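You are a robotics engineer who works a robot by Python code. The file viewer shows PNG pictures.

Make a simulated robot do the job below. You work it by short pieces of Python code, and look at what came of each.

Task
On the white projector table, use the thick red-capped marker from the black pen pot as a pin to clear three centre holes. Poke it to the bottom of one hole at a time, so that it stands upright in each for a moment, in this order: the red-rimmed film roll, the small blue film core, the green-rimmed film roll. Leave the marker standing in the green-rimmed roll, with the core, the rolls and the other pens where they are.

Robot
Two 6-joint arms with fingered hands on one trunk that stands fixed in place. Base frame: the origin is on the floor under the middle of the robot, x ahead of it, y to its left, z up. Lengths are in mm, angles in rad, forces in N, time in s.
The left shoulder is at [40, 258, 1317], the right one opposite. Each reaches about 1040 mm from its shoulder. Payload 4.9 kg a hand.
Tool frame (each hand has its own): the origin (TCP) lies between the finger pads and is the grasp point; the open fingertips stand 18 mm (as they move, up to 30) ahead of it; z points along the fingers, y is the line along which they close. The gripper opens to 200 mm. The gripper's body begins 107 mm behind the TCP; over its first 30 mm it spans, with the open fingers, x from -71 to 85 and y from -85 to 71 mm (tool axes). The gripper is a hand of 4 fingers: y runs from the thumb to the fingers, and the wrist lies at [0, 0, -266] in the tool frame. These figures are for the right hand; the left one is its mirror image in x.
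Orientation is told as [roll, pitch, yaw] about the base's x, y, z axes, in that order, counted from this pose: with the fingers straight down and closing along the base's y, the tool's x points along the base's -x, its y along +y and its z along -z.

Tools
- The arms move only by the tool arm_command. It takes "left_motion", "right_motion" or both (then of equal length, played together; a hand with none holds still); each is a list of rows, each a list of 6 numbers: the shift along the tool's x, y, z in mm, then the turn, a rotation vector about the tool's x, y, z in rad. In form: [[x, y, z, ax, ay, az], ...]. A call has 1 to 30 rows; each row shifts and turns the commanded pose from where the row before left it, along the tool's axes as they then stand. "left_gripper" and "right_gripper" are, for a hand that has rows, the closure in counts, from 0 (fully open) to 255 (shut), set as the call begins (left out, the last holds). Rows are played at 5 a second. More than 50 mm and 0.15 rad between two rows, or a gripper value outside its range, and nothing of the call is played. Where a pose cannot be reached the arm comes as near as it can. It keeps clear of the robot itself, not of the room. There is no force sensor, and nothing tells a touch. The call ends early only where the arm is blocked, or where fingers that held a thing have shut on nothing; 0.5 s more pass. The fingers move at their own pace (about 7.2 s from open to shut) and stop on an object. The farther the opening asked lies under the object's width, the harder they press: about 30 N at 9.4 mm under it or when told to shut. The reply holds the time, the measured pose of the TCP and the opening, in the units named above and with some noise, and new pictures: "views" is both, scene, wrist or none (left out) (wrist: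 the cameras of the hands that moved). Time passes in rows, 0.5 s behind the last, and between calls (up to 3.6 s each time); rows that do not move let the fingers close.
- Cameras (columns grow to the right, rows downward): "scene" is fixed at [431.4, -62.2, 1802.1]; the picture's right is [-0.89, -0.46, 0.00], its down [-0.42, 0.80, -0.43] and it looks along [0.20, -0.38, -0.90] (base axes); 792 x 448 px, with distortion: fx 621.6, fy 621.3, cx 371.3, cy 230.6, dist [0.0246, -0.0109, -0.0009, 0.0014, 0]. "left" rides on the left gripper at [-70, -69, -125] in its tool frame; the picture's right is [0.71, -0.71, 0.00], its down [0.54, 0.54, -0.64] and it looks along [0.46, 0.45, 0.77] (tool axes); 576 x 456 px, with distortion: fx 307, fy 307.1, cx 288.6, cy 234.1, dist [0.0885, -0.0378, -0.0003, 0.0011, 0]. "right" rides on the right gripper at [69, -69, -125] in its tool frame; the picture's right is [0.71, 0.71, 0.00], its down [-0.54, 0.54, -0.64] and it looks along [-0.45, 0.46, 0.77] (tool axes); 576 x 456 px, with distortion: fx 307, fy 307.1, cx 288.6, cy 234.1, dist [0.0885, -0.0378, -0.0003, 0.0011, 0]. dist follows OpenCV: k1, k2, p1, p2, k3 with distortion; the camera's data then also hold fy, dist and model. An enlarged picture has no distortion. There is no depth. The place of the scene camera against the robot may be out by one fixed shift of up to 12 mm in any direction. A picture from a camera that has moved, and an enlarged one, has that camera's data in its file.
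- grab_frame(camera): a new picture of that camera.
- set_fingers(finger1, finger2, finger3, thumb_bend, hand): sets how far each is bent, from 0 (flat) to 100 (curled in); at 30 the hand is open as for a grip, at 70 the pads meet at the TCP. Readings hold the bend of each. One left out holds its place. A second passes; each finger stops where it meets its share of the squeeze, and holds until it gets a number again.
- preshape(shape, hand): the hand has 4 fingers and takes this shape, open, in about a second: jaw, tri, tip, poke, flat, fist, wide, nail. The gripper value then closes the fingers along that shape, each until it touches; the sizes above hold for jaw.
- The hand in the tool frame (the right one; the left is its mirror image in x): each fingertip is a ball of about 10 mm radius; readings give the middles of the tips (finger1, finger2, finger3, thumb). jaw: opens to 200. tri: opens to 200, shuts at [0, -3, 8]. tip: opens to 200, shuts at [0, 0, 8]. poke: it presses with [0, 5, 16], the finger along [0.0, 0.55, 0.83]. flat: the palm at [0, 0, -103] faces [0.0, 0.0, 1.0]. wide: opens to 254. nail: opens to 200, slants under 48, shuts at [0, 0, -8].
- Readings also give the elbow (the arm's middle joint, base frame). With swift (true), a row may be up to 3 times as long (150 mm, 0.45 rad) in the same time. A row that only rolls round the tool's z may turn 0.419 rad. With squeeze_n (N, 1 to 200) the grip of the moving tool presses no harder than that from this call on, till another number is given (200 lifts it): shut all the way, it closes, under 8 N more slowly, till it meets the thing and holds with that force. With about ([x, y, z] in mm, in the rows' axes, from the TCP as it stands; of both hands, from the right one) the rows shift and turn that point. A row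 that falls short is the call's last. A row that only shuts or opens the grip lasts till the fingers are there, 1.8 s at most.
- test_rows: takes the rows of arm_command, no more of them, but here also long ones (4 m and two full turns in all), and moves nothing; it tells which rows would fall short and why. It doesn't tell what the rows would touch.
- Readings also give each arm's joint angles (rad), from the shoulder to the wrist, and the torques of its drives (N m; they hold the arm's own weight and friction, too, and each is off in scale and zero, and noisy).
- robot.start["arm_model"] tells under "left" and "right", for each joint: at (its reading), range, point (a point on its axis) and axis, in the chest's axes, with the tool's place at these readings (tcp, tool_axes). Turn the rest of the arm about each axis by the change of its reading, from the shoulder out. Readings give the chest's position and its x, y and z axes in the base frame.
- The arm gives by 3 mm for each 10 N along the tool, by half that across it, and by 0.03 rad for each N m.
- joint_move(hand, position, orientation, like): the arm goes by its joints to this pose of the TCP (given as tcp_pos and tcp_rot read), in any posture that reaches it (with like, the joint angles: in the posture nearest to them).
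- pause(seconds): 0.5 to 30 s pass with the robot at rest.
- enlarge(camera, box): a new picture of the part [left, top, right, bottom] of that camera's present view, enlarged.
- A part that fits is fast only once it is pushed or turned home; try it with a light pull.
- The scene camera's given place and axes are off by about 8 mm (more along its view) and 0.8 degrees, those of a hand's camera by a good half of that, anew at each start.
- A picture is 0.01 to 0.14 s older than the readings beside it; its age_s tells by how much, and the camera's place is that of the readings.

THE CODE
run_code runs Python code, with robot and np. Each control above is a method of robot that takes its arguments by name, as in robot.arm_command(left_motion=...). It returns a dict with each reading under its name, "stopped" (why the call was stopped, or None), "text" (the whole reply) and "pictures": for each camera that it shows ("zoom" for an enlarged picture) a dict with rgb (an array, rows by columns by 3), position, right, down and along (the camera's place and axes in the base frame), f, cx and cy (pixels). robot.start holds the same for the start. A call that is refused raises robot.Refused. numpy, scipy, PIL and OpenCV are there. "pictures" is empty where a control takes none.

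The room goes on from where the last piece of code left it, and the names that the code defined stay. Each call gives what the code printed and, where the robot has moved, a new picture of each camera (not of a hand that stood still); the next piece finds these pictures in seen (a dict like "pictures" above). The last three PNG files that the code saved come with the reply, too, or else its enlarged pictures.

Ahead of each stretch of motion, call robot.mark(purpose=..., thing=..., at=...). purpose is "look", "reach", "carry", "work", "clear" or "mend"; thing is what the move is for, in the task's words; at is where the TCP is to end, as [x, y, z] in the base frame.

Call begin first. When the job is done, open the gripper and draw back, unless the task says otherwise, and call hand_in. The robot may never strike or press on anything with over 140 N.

Request:
begin()

```text
The code runs in /workdir/runs/start0.
clock: 0.0
left_tcp_pos: [736.6, 257.2, 894.3]
left_tcp_rot: [-0.001, -0.002, 0.0]
left_gripper_width: 199.7
left_shape: jaw
left_bend: [30.0, 30.0, 30.0, 30.0]
left_fingertips: [[-109.4, 0.4, 8.2], [0.0, 109.3, 8.5], [109.9, 0.4, 7.4], [-0.2, -109.4, 8.6]]
left_joint angles: [0.848, 0.0, 0.0, 0.965, 2.313, 2.285, -2.402]
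left_joint torques: [43.72, 0.71, -0.06, 8.89, -0.3, -0.26, 0.17]
left_elbow: [345.1, 255.7, 1094.7]
right_tcp_pos: [486.8, -553.7, 1048.1]
right_tcp_rot: [0.0, 0.001, -0.496]
right_gripper_width: 199.9
right_shape: jaw
right_bend: [30.0, 30.0, 30.0, 30.0]
right_fingertips: [[108.9, 0.0, 7.3], [0.3, 109.2, 7.7], [-109.2, -0.6, 8.0], [-0.2, -110.0, 7.3]]
right_joint angles: [-0.288, 1.97, 0.0, 1.784, -1.648, 1.428, 1.866]
right_joint torques: [15.11, 19.51, -0.45, -3.67, -0.2, -0.03, -0.11]
right_elbow: [114.7, -603.6, 1444.2]
chest position: [-0.8, 0.8, 1318.4]
chest axes: [[1.0, 0.0, 0.0], [0.0, 1.0, 0.0], [0.0, 0.0, 1.0]]
at 0 s; pictures: scene, right, left
```

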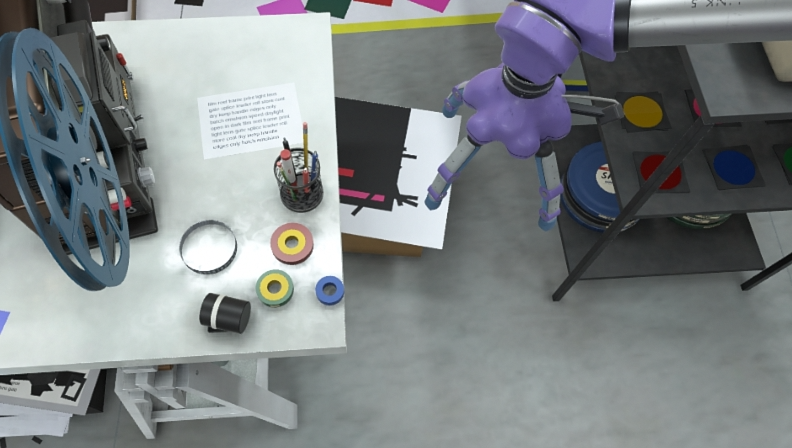

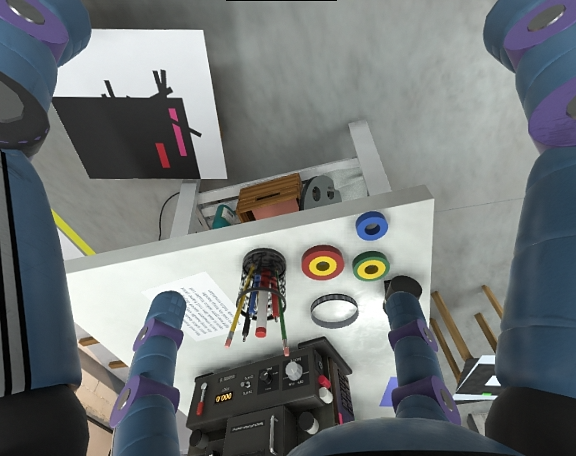

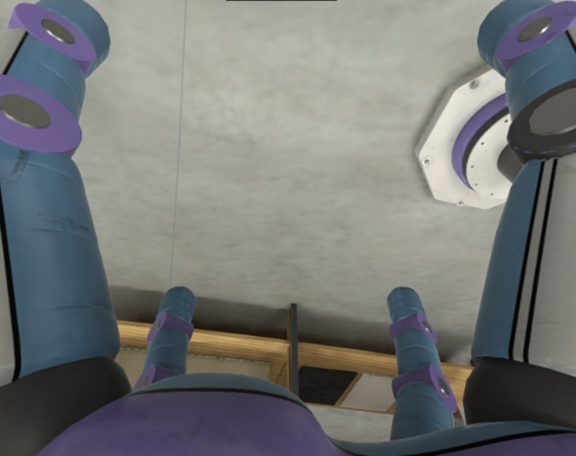

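```python
from PIL import Image
import pprint
s=robot.start
print(s.keys())
for k,p in s['pictures'].items():
    print(k,{a:(b if a!='rgb' else b.shape) for a,b in p.items()})
pprint.pprint(s['arm_model'])
z1=robot.enlarge(camera='scene',box=[250,110,350,220])
z2=robot.enlarge(camera='scene',box=[245,210,355,320])
z3=robot.enlarge(camera='right',box=[205,235,325,365])
for z in (z1,z2,z3):
    print(z['text']); print({a:(b if a!='rgb' else b.shape) for a,b in z['pictures']['zoom'].items()})
```

```text
dict_keys(['stopped', 'text', 'clock', 'left_tcp_pos', 'left_tcp_rot', 'left_gripper_width', 'left_shape', 'left_bend', 'left_fingertips', 'left_joint angles', 'left_joint torques', 'left_elbow', 'right_tcp_pos', 'right_tcp_rot', 'right_gripper_width', 'right_shape', 'right_bend', 'right_fingertips', 'right_joint angles', 'right_joint torques', 'right_elbow', 'chest position', 'chest axes', 'pictures', 'arm_model'])
scene {'position': array([ 431.4,  -62.2, 1802.1]), 'right': array([-0.8859, -0.4639,  0.    ]), 'down': array([-0.4184,  0.7991, -0.4316]), 'along': array([ 0.2002, -0.3824, -0.902 ]), 'f': 621.6, 'cx': 371.3, 'cy': 230.6, 'fy': 621.3, 'dist': array([ 0.0246, -0.0109, -0.0009,  0.0014,  0.    ]), 'model': 'radial', 'age_s': 0.03, 'rgb': (448, 792, 3)}
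right {'position': array([ 392.5, -581.4, 1173.7]), 'right': array([-2.860e-01,  9.582e-01, -3.000e-04]), 'down': array([0.7336, 0.2192, 0.6433]), 'along': array([ 0.6166,  0.1838, -0.7655]), 'f': 307.0, 'cx': 288.6, 'cy': 234.1, 'fy': 307.1, 'dist': array([ 0.0885, -0.0378, -0.0003,  0.0011,  0.    ]), 'model': 'radial', 'age_s': 0.034, 'rgb': (456, 576, 3)}
left {'position': array([ 804.6,  187.5, 1019.8]), 'right': array([-7.065e-01, -7.077e-01, -1.000e-04]), 'down': array([-0.5431,  0.542 ,  0.6413]), 'along': array([-0.4538,  0.4532, -0.7673]), 'f': 307.0, 'cx': 288.6, 'cy': 234.1, 'fy': 307.1, 'dist': array([ 0.0885, -0.0378, -0.0003,  0.0011,  0.    ]), 'model': 'radial', 'age_s': 0.027, 'rgb': (456, 576, 3)}
{'left': {'at': [0.8491, 0.00017, 0.0, 0.96587, 2.31186, 2.28499, -2.40087],
          'axis': [[0.0, -1.0, 0.0],
                   [0.6607, 0.0, 0.7507],
                   [0.0, 0.0, 0.0],
                   [0.0002, -1.0, -0.0002],
                   [-0.9703, -0.0001, -0.2418],
                   [-0.6399, 0.5843, 0.499],
                   [-0.0009, 0.001, 1.0]],
          'point': [[40.0, 181.7, 0.0],
                    [40.0, 258.1, 0.0],
                    [124.0, 258.1, -74.0],
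                    [341.8, 258.2, -221.9],
                    [473.2, 258.2, -222.9],
                    [735.7, 258.3, -157.5],
                    [735.8, 258.2, -212.5]],
          'range': [[-1.15192, 2.96706],
                    [-0.40143, 2.56563],
                    [0.0, 0.0],
                    [0.03491, 2.51327],
                    [-2.86234, 2.86234],
                    [-2.86234, 2.86234],
                    [-3.00197, 3.00197]],
          'slides': [False, False, False, False, False, False, False],
          'tcp': [736.0, 258.0, -423.2],
          'tool_axes': [[-1.0, -0.0007, -0.0009],
                        [-0.0007, 1.0, -0.001],
                        [0.0009, -0.001, -1.0]]},
 'right': {'at': [-0.28868, 1.97048, 0.0, 1.78338, -1.64742, 1.42785, 1.86628],
           'axis': [[0.0, -1.0, 0.0],
                    [-0.9586, 0.0, 0.2848],
                    [0.0, 0.0, 0.0],
                    [0.2623, 0.3891, 0.8831],
                    [0.9137, 0.1943, -0.357],
                    [0.1715, 0.8488, -0.5001],
                    [-0.0001, 0.0001, -1.0]],
           'point': [[40.0, -181.7, 0.0],
                     [40.0, -258.1, 0.0],
                     [52.4, -361.2, 41.8],
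                     [112.7, -601.9, 129.8],
                     [239.2, -606.6, 94.4],
                     [486.4, -554.1, -2.2],
                     [486.4, -554.1, -57.2]],
           'range': [[-1.15192, 2.96706],
                     [-0.40143, 2.56563],
                     [0.0, 0.0],
                     [0.03491, 2.51327],
                     [-2.86234, 2.86234],
                     [-2.86234, 2.86234],
                     [-3.00197, 3.00197]],
           'slides': [False, False, False, False, False, False, False],
           'tcp': [486.4, -554.0, -267.9],
           'tool_axes': [[-0.88, 0.475, 0.0001],
                         [0.475, 0.88, 0.0001],
                         [-0.0001, 0.0001, -1.0]]}}
4.07 times; it has an f, cx and cy of its own
{'position': array([ 431.4,  -62.2, 1802.1]), 'right': array([-0.8859, -0.4639,  0.    ]), 'down': array([-0.4184,  0.7991, -0.4316]), 'along': array([ 0.2002, -0.3824, -0.902 ]), 'f': 2528.4, 'cx': 685.8, 'cy': 490.0, 'age_s': 0.03, 'rgb': (447, 792, 3)}
4.06 times; it has an f, cx and cy of its own
{'position': array([ 431.4,  -62.2, 1802.1]), 'right': array([-0.8859, -0.4639,  0.    ]), 'down': array([-0.4184,  0.7991, -0.4316]), 'along': array([ 0.2002, -0.3824, -0.902 ]), 'f': 2526.5, 'cx': 685.7, 'cy': 83.6, 'age_s': 0.03, 'rgb': (447, 792, 3)}
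3.55 times; it has an f, cx and cy of its own
{'position': array([ 392.5, -581.4, 1173.7]), 'right': array([-2.860e-01,  9.582e-01, -3.000e-04]), 'down': array([0.7336, 0.2192, 0.6433]), 'along': array([ 0.6166,  0.1838, -0.7655]), 'f': 1088.8, 'cx': 370.9, 'cy': -3.2, 'age_s': 0.034, 'rgb': (454, 576, 3)}
at 0 s; pictures: 002_zoom.png, 003_zoom.png, 004_zoom.png
```

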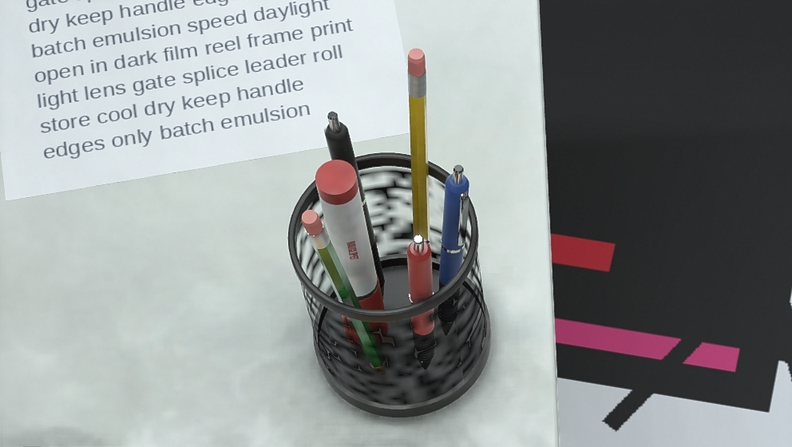

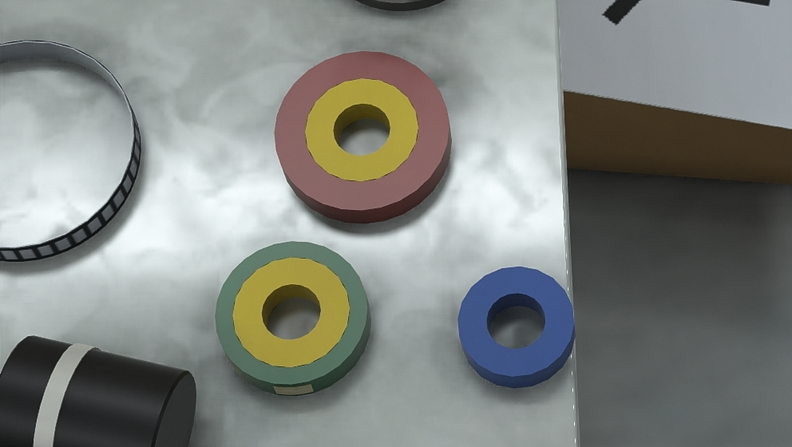

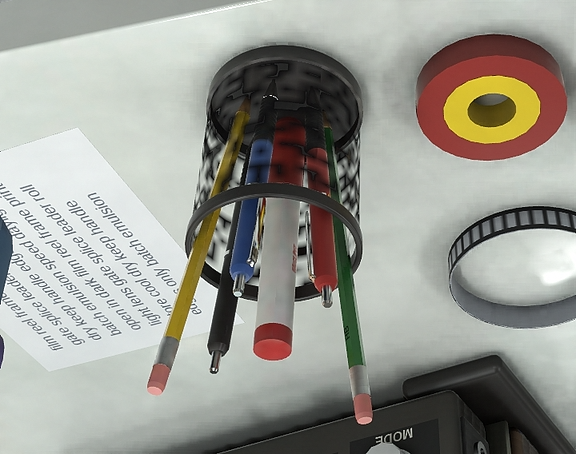

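```python
import cv2
Z={}
Z['s_pot']=robot.enlarge(camera='scene',box=[262,115,337,215])['pictures']['zoom']
Z['r_roll']=robot.enlarge(camera='right',box=[292,200,402,290])['pictures']['zoom']
Z['r_pot']=robot.enlarge(camera='right',box=[215,270,311,362])['pictures']['zoom']
Z['s_pot0']=z1['pictures']['zoom'];Z['s_roll']=z2['pictures']['zoom'];Z['r_pot0']=z3['pictures']['zoom']
for k,p in Z.items(): print(k,p['f'],p['cx'],p['cy'],p['rgb'].shape)
```

```text
s_pot 2779.2 716.9 516.5 (447, 792, 3)
r_roll 1553.3 -4.1 172.1 (454, 576, 3)
r_pot 1542.4 415.7 -179.5 (454, 576, 3)
s_pot0 2528.4 685.8 490.0 (447, 792, 3)
s_roll 2526.5 685.7 83.6 (447, 792, 3)
r_pot0 1088.8 370.9 -3.2 (454, 576, 3)
at 0 s; pictures: 005_zoom.png, 006_zoom.png, 007_zoom.png
```

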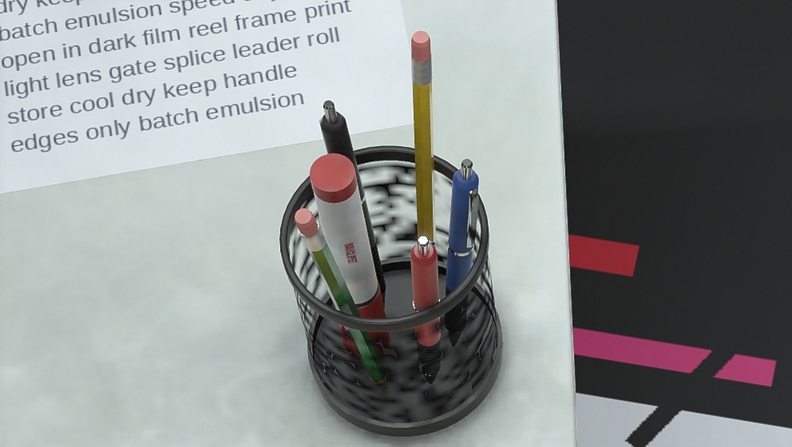

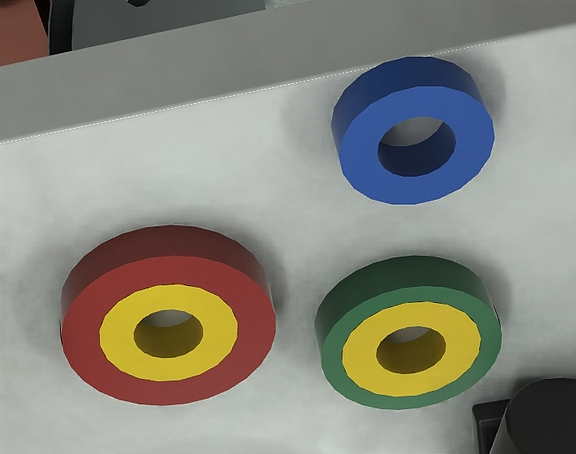

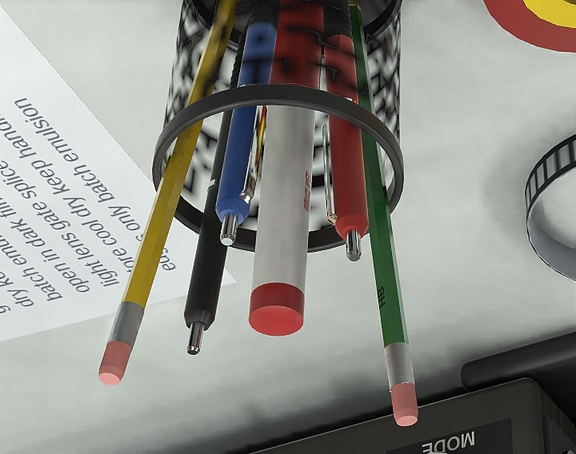

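```python
def ray(p,u,v):
    if 'dist' in p:
        K=np.array([[p['f'],0,p['cx']],[0,p['fy'],p['cy']],[0,0,1]])
        x,y=cv2.undistortPoints(np.array([[[u,v]]],float),K,np.array(p['dist']))[0,0]
    else:
        x=(u-p['cx'])/p['f'];y=(v-p['cy'])/p['f']
    d=x*p['right']+y*p['down']+p['along']
    return np.array(p['position'],float),d/np.linalg.norm(d)
def tri(*rs):
    A=np.zeros((3,3));b=np.zeros(3)
    for o,d in rs:
        M=np.eye(3)-np.outer(d,d);A+=M;b+=M@o
    X=np.linalg.solve(A,b)
    return X,[np.linalg.norm(np.cross(X-o,d)) for o,d in rs]
def onz(p,u,v,z):
    o,d=ray(p,u,v);return o+d*(z-o[2])/d[2]
def proj(p,X):
    X=np.atleast_2d(X)-p['position']
    x=X@p['right']/(X@p['along']);y=X@p['down']/(X@p['along'])
    if 'dist' in p:
        k1,k2,p1,p2,k3=p['dist'];r2=x*x+y*y;q=1+k1*r2+k2*r2*r2
        x,y=x*q+2*p1*x*y+p2*(r2+2*x*x),y*q+p1*(r2+2*y*y)+2*p2*x*y
        return np.c_[x*p['f']+p['cx'],y*p['fy']+p['cy']]
    return np.c_[x*p['f']+p['cx'],y*p['f']+p['cy']]
np.set_printoptions(precision=2,suppress=True)
obs={'marker':(('s_pot',332,171),('r_pot',276,320)),
'yellow':(('s_pot',421,38),('r_pot',110,378)),
'green':(('s_pot',304,216),('r_pot',406,420)),
'black':(('s_pot',329,104),('r_pot',193,351)),
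'blue':(('s_pot',467,163),('r_pot',227,241)),
'redpen':(('s_pot',423,241),('r_pot',354,257)),
'R':(('s_roll',361.5,129.5),('r_roll',168,334)),
'G':(('s_roll',291.5,311.5),('r_roll',411,350)),
'B':(('s_roll',516,321),('r_roll',417,146.5))}
for k,o in obs.items():
    X,e=tri(*[ray(Z[c],u,v) for c,u,v in o]);print(k,X,np.round(e,1))
```

```text
marker [ 826.39 -501.48  902.21] [3.7 3.7]
yellow [ 812.49 -550.81  937.47] [2.8 2.8]
green [ 809.57 -462.79  938.55] [3.4 3.4]
black [ 840.85 -524.33  908.29] [3.2 3.2]
blue [ 780.93 -526.23  907.4 ] [3.2 3.2]
redpen [ 777.92 -488.46  907.72] [3.5 3.5]
R [ 772.1  -405.97  778.25] [4.6 4.6]
G [ 753.6  -317.8   779.65] [5. 5.]
B [ 665.81 -359.13  779.25] [5.2 5.2]
at 0 s; pictures: none, as the robot has not moved
```

```python
Z['s_hand']=robot.enlarge(camera='scene',box=[400,40,640,240])['pictures']['zoom']
Z['s_fing']=robot.enlarge(camera='scene',box=[410,120,580,235])['pictures']['zoom']
Z['s_tab']=robot.enlarge(camera='scene',box=[0,0,400,370])['pictures']['zoom']
```

```text
at 0 s; pictures: 008_zoom.png, 009_zoom.png, 010_zoom.png
```

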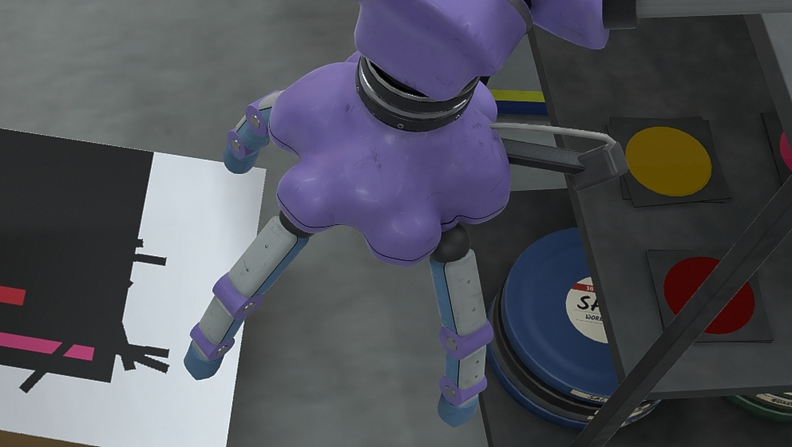

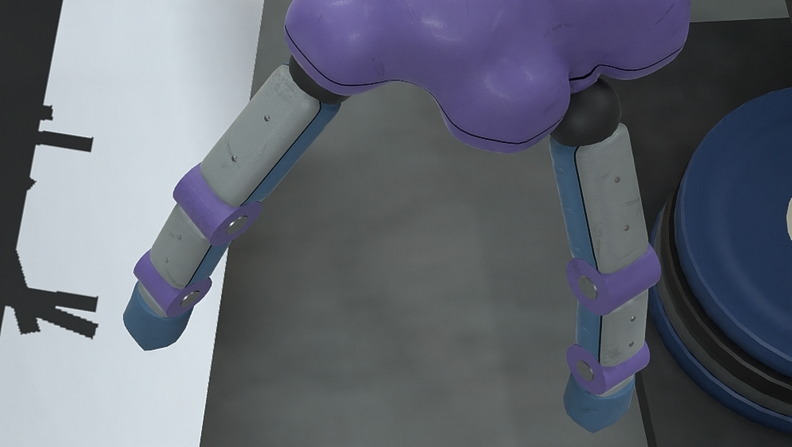

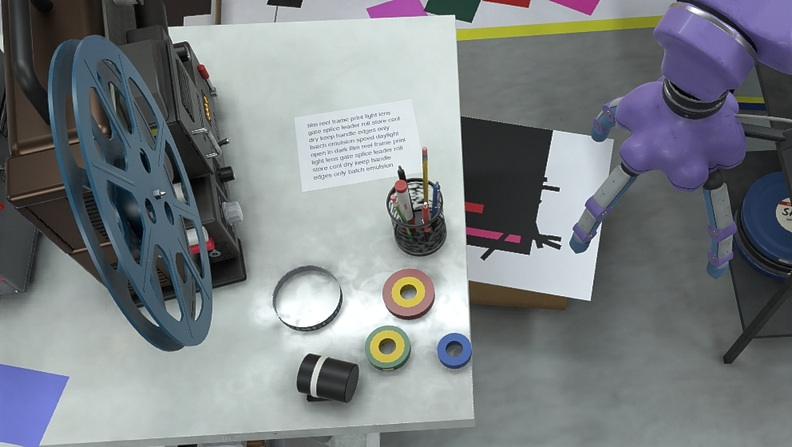

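```python
from PIL import ImageDraw
def crop(p,box,sc,name,pts=None,gamma=1.0,grid=20):
    im=p['rgb'] if isinstance(p,dict) else p
    im=(255*(im/255.)**gamma).astype(np.uint8)
    I=Image.fromarray(im).crop(box).resize((int((box[2]-box[0])*sc),int((box[3]-box[1])*sc)),Image.BICUBIC)
    d=ImageDraw.Draw(I)
    for x in range(-(-box[0]//grid)*grid,box[2],grid):
        X=(x+.5-box[0])*sc;d.line([X,0,X,8],fill=(0,255,255));d.text((X+2,8),str(x),fill=(255,0,255))
    for y in range(-(-box[1]//grid)*grid,box[3],grid):
        Y=(y+.5-box[1])*sc;d.line([0,Y,8,Y],fill=(0,255,255));d.text((10,Y-5),str(y),fill=(255,0,255))
    if pts is not None:
        for u,v in pts:
            X=(u+.5-box[0])*sc;Y=(v+.5-box[1])*sc;d.ellipse([X-1.5,Y-1.5,X+1.5,Y+1.5],fill=(0,255,0))
    I.save(name)
Z['r_pot2']=robot.enlarge(camera='right',box=[220,240,310,310])['pictures']['zoom']
crop(Z['s_pot'],(270,90,520,440),3,'a.png',gamma=0.6)
crop(Z['r_pot2'],(150,20,430,420),2.5,'b.png',gamma=0.6)
```

```text
at 0 s; pictures: a.png, b.png
```

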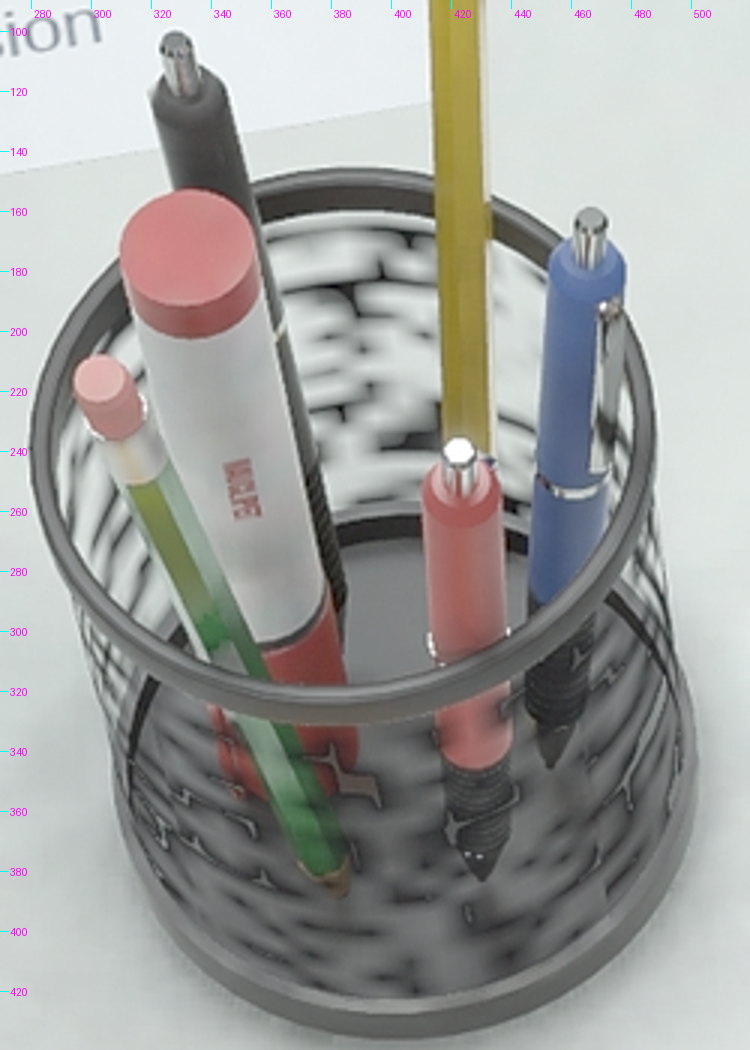

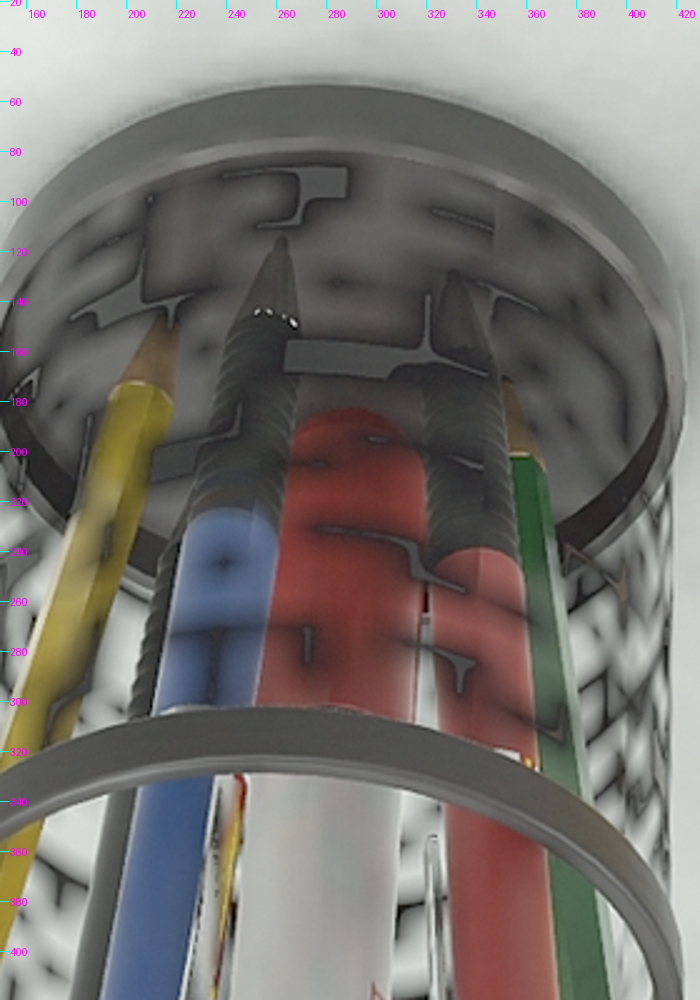

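```python
from scipy.spatial.transform import Rotation as Rot
from scipy.optimize import least_squares
R0=np.diag([-1.,1,-1])
def Rtool(rpy): return Rot.from_euler('xyz',rpy).as_matrix()@R0
def rpy_of(R): return Rot.from_matrix(R@R0).as_euler('xyz')
Rs=Rtool(s['right_tcp_rot']);Ps=np.array(s['right_tcp_pos'])
print(Rs)
Z['s']=s['pictures']['scene'];Z['r']=s['pictures']['right']
def corr(p,c):
    q=dict(p);M=np.c_[p['right'],p['down'],p['along']]
    U,_,Vt=np.linalg.svd(M);M=U@Vt
    q['position']=p['position']+M@c[:3]
    M=M@Rot.from_rotvec(c[3:6]).as_matrix()
    q['right'],q['down'],q['along']=M.T
    return q
obs.update({'blue_t':(('s_pot',453,345),('r_pot2',263,115)),'red_t':(('s_pot',430,383),('r_pot2',330,128)),
'green_t':(('s_pot',385,390),('r_pot2',351,167)),'marker_b':(('s_pot',365,340),('r_pot2',293,200))})
names=list(obs)
X0=np.array([tri(*[ray(Z[c],u,v) for c,u,v in obs[k]])[0] for k in names])
tipobs=[('s_fing',157,318,[0,109.5,8]),('s_fing',597,402,[109.5,0,8]),('s_hand',238,158,[-109.5,0,8])]
def res(x):
    cs,cr=x[:6],x[6:12];X=x[12:].reshape(-1,3);r=[]
    for k,P in zip(names,X):
        for c,u,v in obs[k]:
            r+=list((proj(corr(Z[c],cs if c[0]=='s' else cr),P)[0]-[u,v])/(1.0 if '_' not in k else 3))
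    for c,u,v,t in tipobs: r+=list((proj(corr(Z[c],cs),Ps+Rs@t)[0]-[u,v])/8)
    r+=list(cs[:3]/8)+list(cs[3:]/0.01)+list(cr[:3]/3)+list(cr[3:]/0.006)
    i=names.index
    r+=[(X[i('R'),2]-X[i('G'),2])/.5,(X[i('R'),2]-X[i('B'),2])/.5]
    return np.array(r)
sol=least_squares(res,np.r_[np.zeros(12),X0.ravel()],x_scale='jac')
cs,cr=sol.x[:6],sol.x[6:12];print(cs[:3],cs[3:]*57.3,cr[:3],cr[3:]*57.3,sol.cost)
P=dict(zip(names,sol.x[12:].reshape(-1,3)))
for k in P: print(k,P[k])
m=P['marker']-P['marker_b'];print(np.linalg.norm(m),m/np.linalg.norm(m),np.degrees(np.arctan2(m[1],m[0])),np.degrees(np.arccos(m[2]/np.linalg.norm(m))))
S=corr(Z['s_roll'],cs);zt=P['R'][2]
for a,b in [((333.5,129.5),(389.5,129.5)),((262,311.5),(321,311.5)),((487,321),(545,321)),((458,321),(574,321))]:
    print(np.linalg.norm(onz(S,*a,zt)-onz(S,*b,zt)))
S=corr(Z['s_pot'],cs)
print('marker d',44/S['f']*((P['marker']-S['position'])@S['along']), 'cap',64/Z['r_pot2']['f']*((P['marker_b']+m*.28-Z['r_pot2']['position'])@Z['r_pot2']['along']))
S=corr(Z['s'],cs)
for uv in [(345,348),(331,13),(157,232),(225,312),(208,247)]: print(uv,onz(S,*uv,zt-16))
for z in (900,1000,1100,1200): print(z,[onz(S,*uv,z) for uv in [(80,178),(100,289),(25,30),(128,240)]])
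print(proj(Z['r'],np.array([Ps+Rs@t for t in ([0,109.5,8],[-109.5,0,8])])))
```

```text
[[-0.88  0.48 -0.  ]
 [ 0.48  0.88  0.  ]
 [ 0.    0.   -1.  ]]
[-0.79  1.81 -2.98] [-0.31  0.25 -0.23] [1.76 0.89 3.67] [-0.11 -0.02 -0.01] 4.652102290008259
marker [ 820.98 -497.73  903.08]
yellow [ 806.78 -546.68  938.58]
green [ 804.86 -459.59  938.65]
black [ 835.14 -520.36  909.38]
blue [ 775.52 -522.36  908.79]
redpen [ 772.97 -485.01  908.59]
R [ 767.65 -402.73  779.27]
G [ 750.04 -314.79  779.34]
B [ 662.48 -356.1   779.22]
blue_t [ 789.78 -513.83  767.22]
red_t [ 789.59 -493.92  766.8 ]
green_t [ 805.7  -483.32  764.44]
marker_b [ 823.06 -497.36  766.76]
136.33417950788143 [-0.02 -0.    1.  ] -169.86818198867186 0.8872123099500349
24.863178937797343
25.333837391584197
24.888736349193437
49.77747340702605
marker d 16.736882128056223 cap 18.2944997872452
(345, 348) [ 590.97 -280.47  763.27]
(331, 13) [ 980.32 -925.2   763.27]
(157, 232) [1001.82 -309.27  763.27]
(225, 312) [ 806.24 -238.83  763.27]
(208, 247) [ 902.06 -327.92  763.27]
900 [array([1098.23, -297.85,  900.  ]), array([ 946.05, -157.02,  900.  ]), array([1391.94, -502.91,  900.  ]), array([ 958.92, -243.49,  900.  ])]
1000 [array([1024.39, -271.46, 1000.  ]), array([ 889.05, -146.2 , 1000.  ]), array([1285.62, -453.84, 1000.  ]), array([ 900.49, -223.11, 1000.  ])]
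1100 [array([ 950.56, -245.06, 1100.  ]), array([ 832.05, -135.39, 1100.  ]), array([1179.29, -404.76, 1100.  ]), array([ 842.07, -202.73, 1100.  ])]
1200 [array([ 876.72, -218.67, 1200.  ]), array([ 775.05, -124.57, 1200.  ]), array([1072.96, -355.68, 1200.  ]), array([ 783.64, -182.35, 1200.  ])]
[[400.1  304.51]
 [176.15 304.13]]
at 0 s; pictures: none, as the robot has not moved
```

```python
AM=s['arm_model']['right'];CH=np.array([0,0,1317.])
def fk(q):
    R=np.eye(3);t=np.zeros(3)
    for i in range(7):
        a=np.array(AM['axis'][i]);
        if not a.any(): continue
        p=np.array(AM['point'][i]);Ri=Rot.from_rotvec(a/np.linalg.norm(a)*(q[i]-AM['at'][i])).as_matrix()
        t=t+R@(p-Ri@p);R=R@Ri
    return R@np.array(AM['tcp'])+t+CH,R@np.array(AM['tool_axes']).T
idx=[0,1,3,4,5,6];lo=np.array(AM['range'])[idx,0];hi=np.array(AM['range'])[idx,1]
def ik(Pt,Rt,q0):
    def f(x):
        q=np.zeros(7);q[idx]=x;p,R=fk(q);return np.r_[p-Pt,300*Rot.from_matrix(R@Rt.T).as_rotvec()]
    r=least_squares(f,np.clip(np.array(q0)[idx],lo+1e-4,hi-1e-4),bounds=(lo,hi));q=np.zeros(7);q[idx]=r.x
    return q,np.linalg.norm(r.fun)
def Rht(h,t): return Rtool([0,-np.radians(t),np.radians(h)])
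def seg(a,b,n=25): return np.linspace(a,b,n)
pens={'yellow':(P['yellow'],[803,-520,765],4),'green':(P['green'],P['green_t'],4),'black':(P['black'],[818,-512,765],5),'blue':(P['blue'],P['blue_t'],5.5),'red':(P['redpen'],P['red_t'],5.5)}
def handpts(w):
    rt=w/2+10;pts=[];rad=[]
    ch=[(rt,8,10.5),(rt+17,-18,14),(66,-52,16),(55,-127,15)]
    for sg in (1,-1):
        for a,b in zip(ch,ch[1:]):
            for r,z,q in seg(np.array(a,float),np.array(b,float),10): pts.append([0,sg*r,z]);rad.append(q)
        for r,z in seg(np.array([146.,-10]),np.array([55.,-127]),15): pts.append([sg*r,0,z]);rad.append(15)
    return np.array(pts),np.array(rad)
def clear(Pt,Rt,w):
    pts,rad=handpts(w);W=Pt+pts@Rt.T
    return {k:round(float((np.linalg.norm(W[:,None]-seg(np.array(a),np.array(b,float),60)[None],axis=2)-rad[:,None]-r).min()),1) for k,(a,b,r) in pens.items()}
G=np.array([821.3,-497.7,890])
for t in (22,28,35):
  for h in (-30,-38,-45,-52,-60,-70):
    R=Rht(h,t);T=G-R[:,2]*8
    q,e=ik(T,R,s['right_joint angles'])
    print(t,h,clear(T,R,33),q,round(e,1))
```

```text
22 -30 {'yellow': 0.2, 'green': 12.6, 'black': 9.2, 'blue': -1.2, 'red': 29.5} [-1.1   2.57  0.    1.28 -0.08  0.28  1.41] 119.8
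22 -38 {'yellow': 4.7, 'green': 17.6, 'black': 12.2, 'blue': -6.5, 'red': 24.1} [-1.09  2.57  0.    1.3  -0.24  0.27  1.7 ] 128.9
22 -45 {'yellow': 8.1, 'green': 21.6, 'black': 14.7, 'blue': -9.8, 'red': 19.0} [-1.08  2.57  0.    1.31 -0.38  0.27  1.94] 137.3
22 -52 {'yellow': 11.0, 'green': 25.2, 'black': 17.1, 'blue': -10.0, 'red': 13.8} [-1.07  2.57  0.    1.32 -0.49  0.29  2.15] 145.9
22 -60 {'yellow': 14.4, 'green': 28.6, 'black': 19.7, 'blue': -6.6, 'red': 7.7} [-1.07  2.57  0.    1.32 -0.58  0.32  2.35] 155.8
22 -70 {'yellow': 18.9, 'green': 26.6, 'black': 17.9, 'blue': 0.0, 'red': 0.2} [-1.06  2.57  0.    1.32 -0.65  0.37  2.56] 168.0
28 -30 {'yellow': 1.3, 'green': 11.0, 'black': 9.2, 'blue': -4.3, 'red': 27.8} [-1.09  2.57  0.    1.34 -0.08  0.12  1.46] 114.0
28 -38 {'yellow': 5.3, 'green': 16.2, 'black': 12.2, 'blue': -9.4, 'red': 22.0} [-1.08  2.57  0.    1.36 -0.53  0.12  2.03] 125.7
28 -45 {'yellow': 8.2, 'green': 20.5, 'black': 14.7, 'blue': -11.5, 'red': 16.7} [-1.07  2.57  0.    1.37 -0.81  0.15  2.41] 136.2
28 -52 {'yellow': 11.0, 'green': 24.4, 'black': 17.1, 'blue': -10.0, 'red': 11.4} [-1.06  2.57  0.    1.38 -0.96  0.18  2.65] 147.0
28 -60 {'yellow': 14.4, 'green': 28.3, 'black': 19.7, 'blue': -5.3, 'red': 5.1} [-1.05  2.57  0.    1.38 -1.03  0.23  2.82] 159.3
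28 -70 {'yellow': 18.9, 'green': 26.5, 'black': 17.9, 'blue': 1.8, 'red': -2.6} [-1.04  2.57  0.    1.38 -1.04  0.29  2.95] 174.5
35 -30 {'yellow': 2.1, 'green': 9.3, 'black': 9.2, 'blue': -7.9, 'red': 25.6} [-1.09  2.57  0.    1.4  -0.   -0.06  1.46] 109.2
35 -38 {'yellow': 5.7, 'green': 14.6, 'black': 12.2, 'blue': -12.8, 'red': 19.6} [-1.08  2.57  0.    1.38 -1.49  0.05  3.  ] 124.3
35 -45 {'yellow': 8.2, 'green': 19.0, 'black': 14.7, 'blue': -12.7, 'red': 14.1} [-1.07  2.57  0.    1.39 -1.42  0.11  3.  ] 137.4
35 -52 {'yellow': 11.0, 'green': 23.2, 'black': 17.1, 'blue': -9.3, 'red': 8.5} [-1.06  2.57  0.    1.39 -1.34  0.16  3.  ] 150.8
35 -60 {'yellow': 14.4, 'green': 27.5, 'black': 19.7, 'blue': -3.5, 'red': 2.0} [-1.05  2.57  0.    1.38 -1.25  0.21  3.  ] 166.0
35 -70 {'yellow': 18.9, 'green': 25.9, 'black': 17.9, 'blue': 3.3, 'red': -6.0} [-1.05  2.57  0.    1.37 -1.14  0.29  3.  ] 184.7
at 0 s; pictures: none, as the robot has not moved
```

```python
Z['r_f3']=robot.enlarge(camera='right',box=[60,280,260,456])['pictures']['zoom']
Z['r_f2']=robot.enlarge(camera='right',box=[330,280,520,440])['pictures']['zoom']
Z['l_f']=robot.enlarge(camera='left',box=[130,275,220,350])['pictures']['zoom']
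S=corr(Z['s_fing'],cs)
def onplane(p,u,v,n,c):
    o,d=ray(p,u,v);o=Rs.T@(o-Ps);d=Rs.T@d;n=np.array(n);return o+d*(c-o@n)/(d@n)
for uv in [(585,110),(613,283),(607,364),(597,402)]: print(onplane(S,*uv,[0,1,0],0))
for uv in [(320,72),(216,207),(172,284),(157,318)]: print(onplane(S,*uv,[1,0,0],0))
```

```text
[  59.24    0.   -113.63]
[ 95.71   0.   -56.3 ]
[108.18   0.   -17.65]
[112.08   0.     5.41]
[   0.     58.26 -109.36]
[  0.    91.92 -56.83]
[  0.  105.2 -16.8]
[  0.   109.2    4.25]
at 0 s; pictures: 012_zoom.png, 013_zoom.png, 014_zoom.png
```

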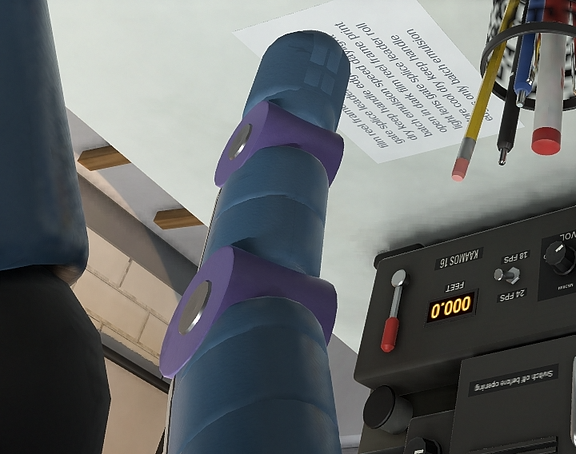

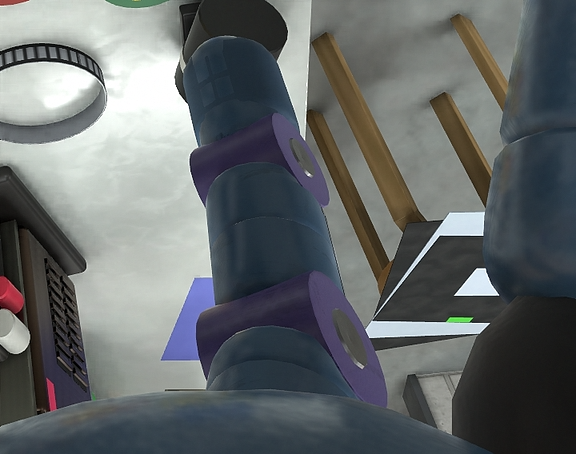

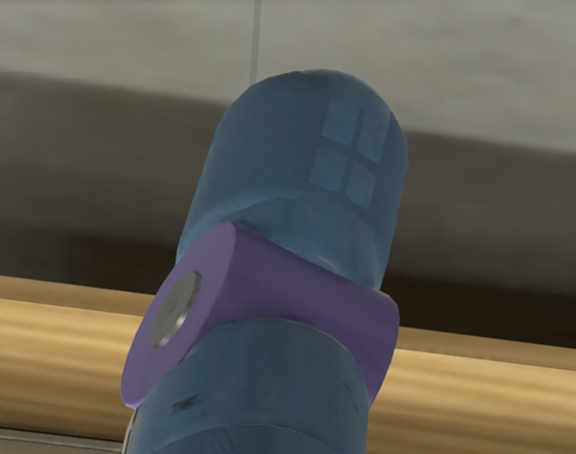

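```python
def penpts(k):
    a,b,r=pens[k];a=np.array(a,float);b=np.array(b,float);L=np.linalg.norm(b-a);d=(b-a)/L
    ss=np.arange(1.5,L,1.5)
    rr=np.full(len(ss),r,float) if k in('yellow','green') else np.where(ss<11,2.3,r)
    return a+ss[:,None]*d,rr
def handpts(w):
    rt=w/2+10;pts=[];rad=[]
    ch=[(rt,8,10.2),(rt+12,-13,12.5),(61,-45,14.5),(55,-112,14)]
    for sg in (1,-1):
        for a,b in zip(ch,ch[1:]):
            for r,z,q in seg(np.array(a,float),np.array(b,float),10): pts.append([0,sg*r,z]);rad.append(q)
        for r,z in seg(np.array([146.,-15]),np.array([55.,-112]),15): pts.append([sg*r,0,z]);rad.append(14)
    return np.array(pts),np.array(rad)
def clear(Pt,Rt,w):
    pts,rad=handpts(w);W=Pt+pts@Rt.T;o={}
    for k in pens:
        X,rr=penpts(k);o[k]=round(float((np.linalg.norm(W[:,None]-X[None],axis=2)-rad[:,None]-rr[None]).min()),1)
    return o
G=np.array([821.3,-497.7,892])
for t in (24,30):
  for h in (-10,-18,-24,-30,-36,-45,-60,-70,-78):
    R=Rht(h,t);T=G-R[:,2]*8
    q,e=ik(T,R,[1.0,0.2,0,0.6,-2.3,2.0,2.0])
    print(t,h,clear(T,R,28),q,round(e,1))
R=Rht(-28,25);T=G-R[:,2]*8+[0,0,0]-R[:,2]*80
rng=np.random.default_rng(0);sols=[]
for i in range(60):
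    q0=np.zeros(7);q0[idx]=rng.uniform(lo,hi);q,e=ik(T,R,q0)
    if e<.5 and not any(np.abs(q-x).max()<.02 for x in sols): sols.append(q)
print(T,sols)
for q in sols:
    print(q)
    for a in np.linspace(0,1,11):
        p,Rr=fk(np.array(s['right_joint angles'])*(1-a)+q*a);print('  ',p,Rr[:,2])
```

```text
24 -10 {'yellow': -9.9, 'green': -2.6, 'black': 0.8, 'blue': 16.6, 'red': 34.6} [ 0.71  0.48  0.    0.93 -2.86  1.38  0.98] 85.3
24 -18 {'yellow': -3.9, 'green': 2.8, 'black': 3.9, 'blue': 11.6, 'red': 34.9} [ 0.68  0.49  0.    0.96 -2.86  1.36  1.12] 99.5
24 -24 {'yellow': 0.2, 'green': 6.7, 'black': 6.2, 'blue': 7.5, 'red': 31.8} [ 0.67  0.49  0.    0.97 -2.86  1.35  1.22] 110.8
24 -30 {'yellow': 3.7, 'green': 10.4, 'black': 8.4, 'blue': 3.8, 'red': 28.5} [ 0.66  0.5   0.    0.98 -2.86  1.34  1.32] 122.5
24 -36 {'yellow': 6.7, 'green': 14.1, 'black': 10.6, 'blue': 0.8, 'red': 25.1} [ 0.65  0.5   0.    0.99 -2.86  1.33  1.42] 134.4
24 -45 {'yellow': 10.4, 'green': 19.3, 'black': 13.7, 'blue': -1.6, 'red': 19.8} [ 0.64  0.51  0.    0.99 -2.86  1.33  1.57] 152.4
24 -60 {'yellow': 15.7, 'green': 27.2, 'black': 18.5, 'blue': 2.1, 'red': 11.2} [ 0.64  0.52  0.    0.99 -2.86  1.34  1.81] 182.3
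24 -70 {'yellow': 19.7, 'green': 25.7, 'black': 16.5, 'blue': 6.4, 'red': 4.7} [ 0.64  0.52  0.    0.99 -2.86  1.36  1.97] 201.3
24 -78 {'yellow': 23.0, 'green': 22.2, 'black': 13.9, 'blue': 9.7, 'red': 0.2} [ 0.64  0.53  0.    0.98 -2.86  1.38  2.09] 215.7
30 -10 {'yellow': -7.7, 'green': -4.4, 'black': 0.8, 'blue': 14.4, 'red': 33.3} [ 0.65  0.48  0.    1.02 -2.86  1.31  1.03] 70.2
30 -18 {'yellow': -2.1, 'green': 0.9, 'black': 3.9, 'blue': 8.7, 'red': 33.6} [ 0.62  0.49  0.    1.04 -2.86  1.28  1.17] 88.1
30 -24 {'yellow': 1.6, 'green': 4.9, 'black': 6.2, 'blue': 4.6, 'red': 30.3} [ 0.61  0.49  0.    1.05 -2.86  1.26  1.27] 102.2
30 -30 {'yellow': 4.7, 'green': 8.8, 'black': 8.4, 'blue': 0.9, 'red': 26.8} [ 0.6   0.5   0.    1.06 -2.86  1.25  1.37] 116.7
30 -36 {'yellow': 7.3, 'green': 12.5, 'black': 10.6, 'blue': -1.9, 'red': 23.2} [ 0.6   0.5   0.    1.06 -2.86  1.25  1.46] 131.4
30 -45 {'yellow': 10.4, 'green': 17.9, 'black': 13.7, 'blue': -3.1, 'red': 17.8} [ 0.59  0.51  0.    1.06 -2.86  1.24  1.6 ] 153.5
30 -60 {'yellow': 15.7, 'green': 26.2, 'black': 18.5, 'blue': 2.9, 'red': 8.5} [ 0.59  0.52  0.    1.05 -2.86  1.26  1.82] 190.0
30 -70 {'yellow': 19.7, 'green': 25.0, 'black': 16.5, 'blue': 6.9, 'red': 1.8} [ 0.59  0.53  0.    1.05 -2.86  1.28  1.98] 213.1
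30 -78 {'yellow': 23.0, 'green': 21.0, 'black': 13.9, 'blue': 10.4, 'red': -2.5} [ 0.59  0.54  0.    1.04 -2.86  1.31  2.1 ] 230.6
[ 788.46 -480.24  971.76] [array([0.78, 0.31, 0.  , 1.17, 2.62, 1.89, 1.3 ]), array([ 0.78,  0.31,  0.  ,  1.17,  0.69, -1.89, -0.63])]
[0.78 0.31 0.   1.17 2.62 1.89 1.3 ]
   [ 486.42 -553.8  1049.19] [ 0.  0. -1.]
   [ 496.22 -453.58 1093.17] [ 0.07  0.53 -0.85]
   [ 519.43 -388.6  1202.63] [ 0.18  0.9  -0.4 ]
   [ 530.61 -396.53 1344.14] [0.22 0.96 0.19]
   [ 518.96 -484.71 1462.25] [0.14 0.67 0.73]
   [ 495.72 -625.7  1505.08] [-0.01  0.13  0.99]
   [ 487.39 -766.42 1449.43] [-0.14 -0.46  0.88]
   [ 518.82 -847.88 1312.99] [-0.16 -0.89  0.43]
   [ 596.01 -827.57 1147.69] [-0.03 -0.99 -0.16]
   [ 698.87 -695.93 1017.51] [ 0.19 -0.73 -0.66]
   [ 788.46 -480.24  971.76] [ 0.37 -0.2  -0.91]
[ 0.78  0.31  0.    1.17  0.69 -1.89 -0.63]
   [ 486.42 -553.8  1049.19] [ 0.  0. -1.]
   [ 579.   -525.35 1081.88] [ 0.38  0.26 -0.89]
   [ 662.81 -527.61 1153.35] [ 0.72  0.37 -0.59]
   [ 719.79 -571.65 1236.  ] [ 0.93  0.3  -0.21]
   [ 744.62 -649.42 1293.85] [0.99 0.05 0.1 ]
   [ 746.57 -735.   1299.72] [ 0.93 -0.28  0.22]
   [ 742.71 -794.37 1248.51] [ 0.82 -0.57  0.12]
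   [ 746.93 -799.41 1159.19] [ 0.7  -0.7  -0.15]
   [ 762.03 -739.38 1064.86] [ 0.59 -0.66 -0.47]
   [ 779.83 -624.54  996.84] [ 0.49 -0.46 -0.74]
   [ 788.46 -480.24  971.76] [ 0.37 -0.2  -0.91]
at 0 s; pictures: none, as the robot has not moved
```

```python
qn=np.array([0.78,0.31,0,1.17,0.69,-1.89,-0.63])
for t in (18,20,22,24):
  for h in (-30,-32,-68):
    R=Rht(h,t);T=G-R[:,2]*8
    q,e=ik(T,R,qn)
    print(t,h,clear(T,R,27),q,round(e,1))
R=Rht(-31,22);T=G-R[:,2]*8
for d in (0,10,20,30,40,50,60,70,80): print(d,clear(T-R[:,2]*d,R,27),clear(T+[0,0,d],R,27))
for k in 'RBG':
    for dz in (0,40,185):
        print(k,dz,ik(np.r_[P[k][:2],896+dz],R,qn))
def rows_between(P0,R0_,path):
    rows=[];p,Rr=np.array(P0,float),R0_
    for Pn,Rn in path:
        rows.append(list(map(float,np.r_[Rr.T@(Pn-p),Rot.from_matrix(Rr.T@Rn).as_rotvec()])));p,Rr=Pn,Rn
    return rows
T1=T-R[:,2]*200;print(T1,ik(T1,R,qn))
print(robot.test_rows(right_motion=rows_between(Ps,Rs,[(T1,R)]))['text'])
```

```text
18 -30 {'yellow': 2.4, 'green': 11.9, 'black': 8.2, 'blue': 6.7, 'red': 29.7} [ 1.    0.28  0.    0.63  0.54 -1.62 -0.79] 0.0
18 -32 {'yellow': 3.7, 'green': 13.1, 'black': 8.9, 'blue': 5.6, 'red': 28.6} [ 1.01  0.28  0.    0.62  0.52 -1.62 -0.75] 0.0
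18 -68 {'yellow': 19.0, 'green': 26.4, 'black': 16.9, 'blue': 5.3, 'red': 8.7} [ 1.26  0.21  0.    0.17  0.22 -1.49 -0.1 ] 8.0
20 -30 {'yellow': 3.1, 'green': 11.3, 'black': 8.2, 'blue': 5.8, 'red': 29.2} [ 0.95  0.28  0.    0.71  0.54 -1.61 -0.77] 0.0
20 -32 {'yellow': 4.2, 'green': 12.5, 'black': 8.9, 'blue': 4.7, 'red': 28.2} [ 0.96  0.28  0.    0.7   0.52 -1.62 -0.73] 0.0
20 -68 {'yellow': 19.0, 'green': 26.4, 'black': 16.9, 'blue': 5.7, 'red': 7.8} [ 1.26  0.2   0.    0.17  0.18 -1.47 -0.09] 4.8
22 -30 {'yellow': 3.6, 'green': 10.7, 'black': 8.2, 'blue': 4.8, 'red': 28.7} [ 0.91  0.28  0.    0.78  0.53 -1.61 -0.76] 0.0
22 -32 {'yellow': 4.7, 'green': 12.0, 'black': 8.9, 'blue': 3.7, 'red': 27.7} [ 0.92  0.28  0.    0.77  0.51 -1.61 -0.73] 0.0
22 -68 {'yellow': 19.0, 'green': 26.4, 'black': 16.9, 'blue': 5.9, 'red': 6.9} [ 1.25  0.19  0.    0.17  0.14 -1.46 -0.07] 1.6
24 -30 {'yellow': 4.0, 'green': 10.2, 'black': 8.2, 'blue': 3.9, 'red': 28.2} [ 0.87  0.28  0.    0.84  0.52 -1.59 -0.76] 0.0
24 -32 {'yellow': 5.1, 'green': 11.4, 'black': 8.9, 'blue': 2.8, 'red': 27.1} [ 0.88  0.28  0.    0.83  0.5  -1.59 -0.72] 0.0
24 -68 {'yellow': 19.0, 'green': 26.3, 'black': 16.9, 'blue': 6.0, 'red': 5.9} [ 1.18  0.18  0.    0.3   0.14 -1.52 -0.04] 0.0
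0 {'yellow': 4.1, 'green': 11.4, 'black': 8.6, 'blue': 4.3, 'red': 28.2} {'yellow': 4.1, 'green': 11.4, 'black': 8.6, 'blue': 4.3, 'red': 28.2}
10 {'yellow': 8.5, 'green': 8.2, 'black': 13.1, 'blue': 7.2, 'red': 27.2} {'yellow': 5.6, 'green': 11.4, 'black': 9.8, 'blue': 10.3, 'red': 30.8}
20 {'yellow': 12.9, 'green': 5.1, 'black': 18.9, 'blue': 10.9, 'red': 26.7} {'yellow': 7.1, 'green': 11.6, 'black': 13.4, 'blue': 16.5, 'red': 34.0}
30 {'yellow': 17.3, 'green': 2.1, 'black': 25.7, 'blue': 15.2, 'red': 27.3} {'yellow': 8.6, 'green': 12.0, 'black': 17.0, 'blue': 22.8, 'red': 38.0}
40 {'yellow': 21.7, 'green': 0.3, 'black': 32.7, 'blue': 19.9, 'red': 28.1} {'yellow': 10.7, 'green': 14.6, 'black': 22.9, 'blue': 29.3, 'red': 42.2}
50 {'yellow': 26.1, 'green': -0.3, 'black': 40.6, 'blue': 25.8, 'red': 31.2} {'yellow': 14.0, 'green': 18.1, 'black': 30.3, 'blue': 36.0, 'red': 47.4}
60 {'yellow': 30.6, 'green': 1.1, 'black': 49.2, 'blue': 33.2, 'red': 36.2} {'yellow': 18.2, 'green': 22.4, 'black': 38.6, 'blue': 43.5, 'red': 53.7}
70 {'yellow': 36.5, 'green': 6.9, 'black': 58.1, 'blue': 41.4, 'red': 42.6} {'yellow': 23.8, 'green': 27.6, 'black': 47.5, 'blue': 51.8, 'red': 60.9}
80 {'yellow': 43.5, 'green': 15.0, 'black': 67.3, 'blue': 50.1, 'red': 49.9} {'yellow': 31.0, 'green': 34.2, 'black': 56.6, 'blue': 60.5, 'red': 68.6}
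R 0 (array([ 0.67,  0.17,  0.  ,  1.21,  0.56, -1.87, -0.52]), np.float64(1.9172786071535933e-12))
R 40 (array([ 0.71,  0.18,  0.  ,  1.25,  0.62, -1.98, -0.48]), np.float64(6.94509989927874e-13))
R 185 (array([ 0.89,  0.19,  0.  ,  1.32,  0.86, -2.39, -0.27]), np.float64(2.5664319092656425e-12))
B 0 (array([ 0.39,  0.13,  0.  ,  1.67,  0.67, -2.13, -0.34]), np.float64(3.672281116452098e-13))
B 40 (array([ 0.43,  0.13,  0.  ,  1.71,  0.76, -2.27, -0.27]), np.float64(7.736764655058988e-13))
B 185 (array([ 0.65,  0.14,  0.  ,  1.77,  1.23, -2.86,  0.16]), np.float64(9.530622049879302))
G 0 (array([ 0.61,  0.01,  0.  ,  1.32,  0.45, -1.96, -0.43]), np.float64(9.635774615706668e-13))
G 40 (array([ 0.65,  0.01,  0.  ,  1.37,  0.52, -2.07, -0.38]), np.float64(3.7173261160221173e-13))
G 185 (array([ 0.85,  0.01,  0.  ,  1.43,  0.8 , -2.52, -0.14]), np.float64(1.785902247906757e-12))
[ 754.51 -457.57 1084.85] (array([ 0.88,  0.3 ,  0.  ,  1.33,  0.97, -2.38, -0.3 ]), np.float64(2.1562029379372138e-13))
right hand would fall short: row 1 (row 1: joint 2 at its end (1 is at the shoulder); short by 131.0 mm and 0.157 rad; another posture of the arm reaches the last pose)
right fingertips at the last pose, as now bent (base frame): [[670.0, -407.0, 1037.0], [813.0, -366.0, 1078.0], [843.0, -511.0, 1119.0], [700.0, -553.0, 1078.0]]
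at 0 s; pictures: scene
```

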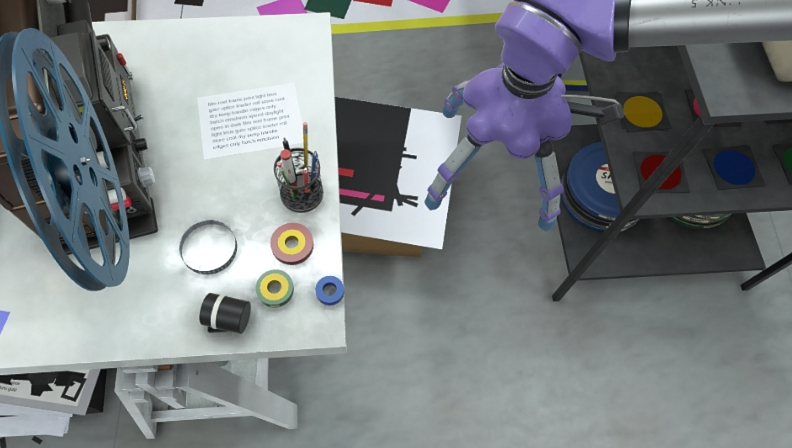

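```python
RG=Rht(-31,21);T1=np.array([760.,-462,1085])
q1,e=ik(T1,RG,qn);print(q1,e,rpy_of(RG))
robot.mark(purpose='reach',thing='thick red-capped marker',at=T1.tolist())
try:
    r=robot.joint_move(hand='right',position=T1.tolist(),orientation=rpy_of(RG).tolist(),like=q1.tolist())
    print(r['text'])
except robot.Refused as ex: print('refused',ex)
```

```text
[ 0.91  0.3   0.    1.28  0.96 -2.37 -0.32] 5.615898210585981e-13 [ 0.   -0.37 -0.54]
clock: 8.2
left_tcp_pos: [736.5, 257.1, 894.3]
left_tcp_rot: [-0.001, -0.002, 0.0]
left_gripper_width: 199.8
left_shape: jaw
left_bend: [30.0, 30.0, 30.0, 30.0]
left_fingertips: [[-109.4, 0.4, 8.2], [0.0, 109.3, 8.5], [109.9, 0.4, 7.4], [-0.2, -109.4, 8.6]]
left_joint angles: [0.848, 0.0, 0.0, 0.965, 2.313, 2.285, -2.402]
left_joint torques: [44.18, 1.08, -0.13, 9.17, -0.33, -0.28, 0.24]
left_elbow: [345.1, 255.7, 1094.7]
right_tcp_pos: [758.9, -462.6, 1085.1]
right_tcp_rot: [0.001, -0.37, -0.547]
right_gripper_width: 199.9
right_shape: jaw
right_bend: [30.0, 30.0, 30.0, 30.0]
right_fingertips: [[108.9, 0.0, 7.3], [0.3, 109.2, 7.7], [-109.2, -0.6, 8.0], [-0.2, -110.0, 7.3]]
right_joint angles: [0.908, 0.304, 0.0, 1.288, 0.962, -2.374, -0.312]
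right_joint torques: [29.39, 5.36, -0.26, 10.47, -0.55, 0.16, -0.16]
right_elbow: [340.2, -370.5, 1122.9]
chest position: [-0.8, 0.8, 1318.4]
chest axes: [[1.0, 0.0, 0.0], [0.0, 1.0, 0.0], [0.0, 0.0, 1.0]]
at 8 s; pictures: scene, right
```

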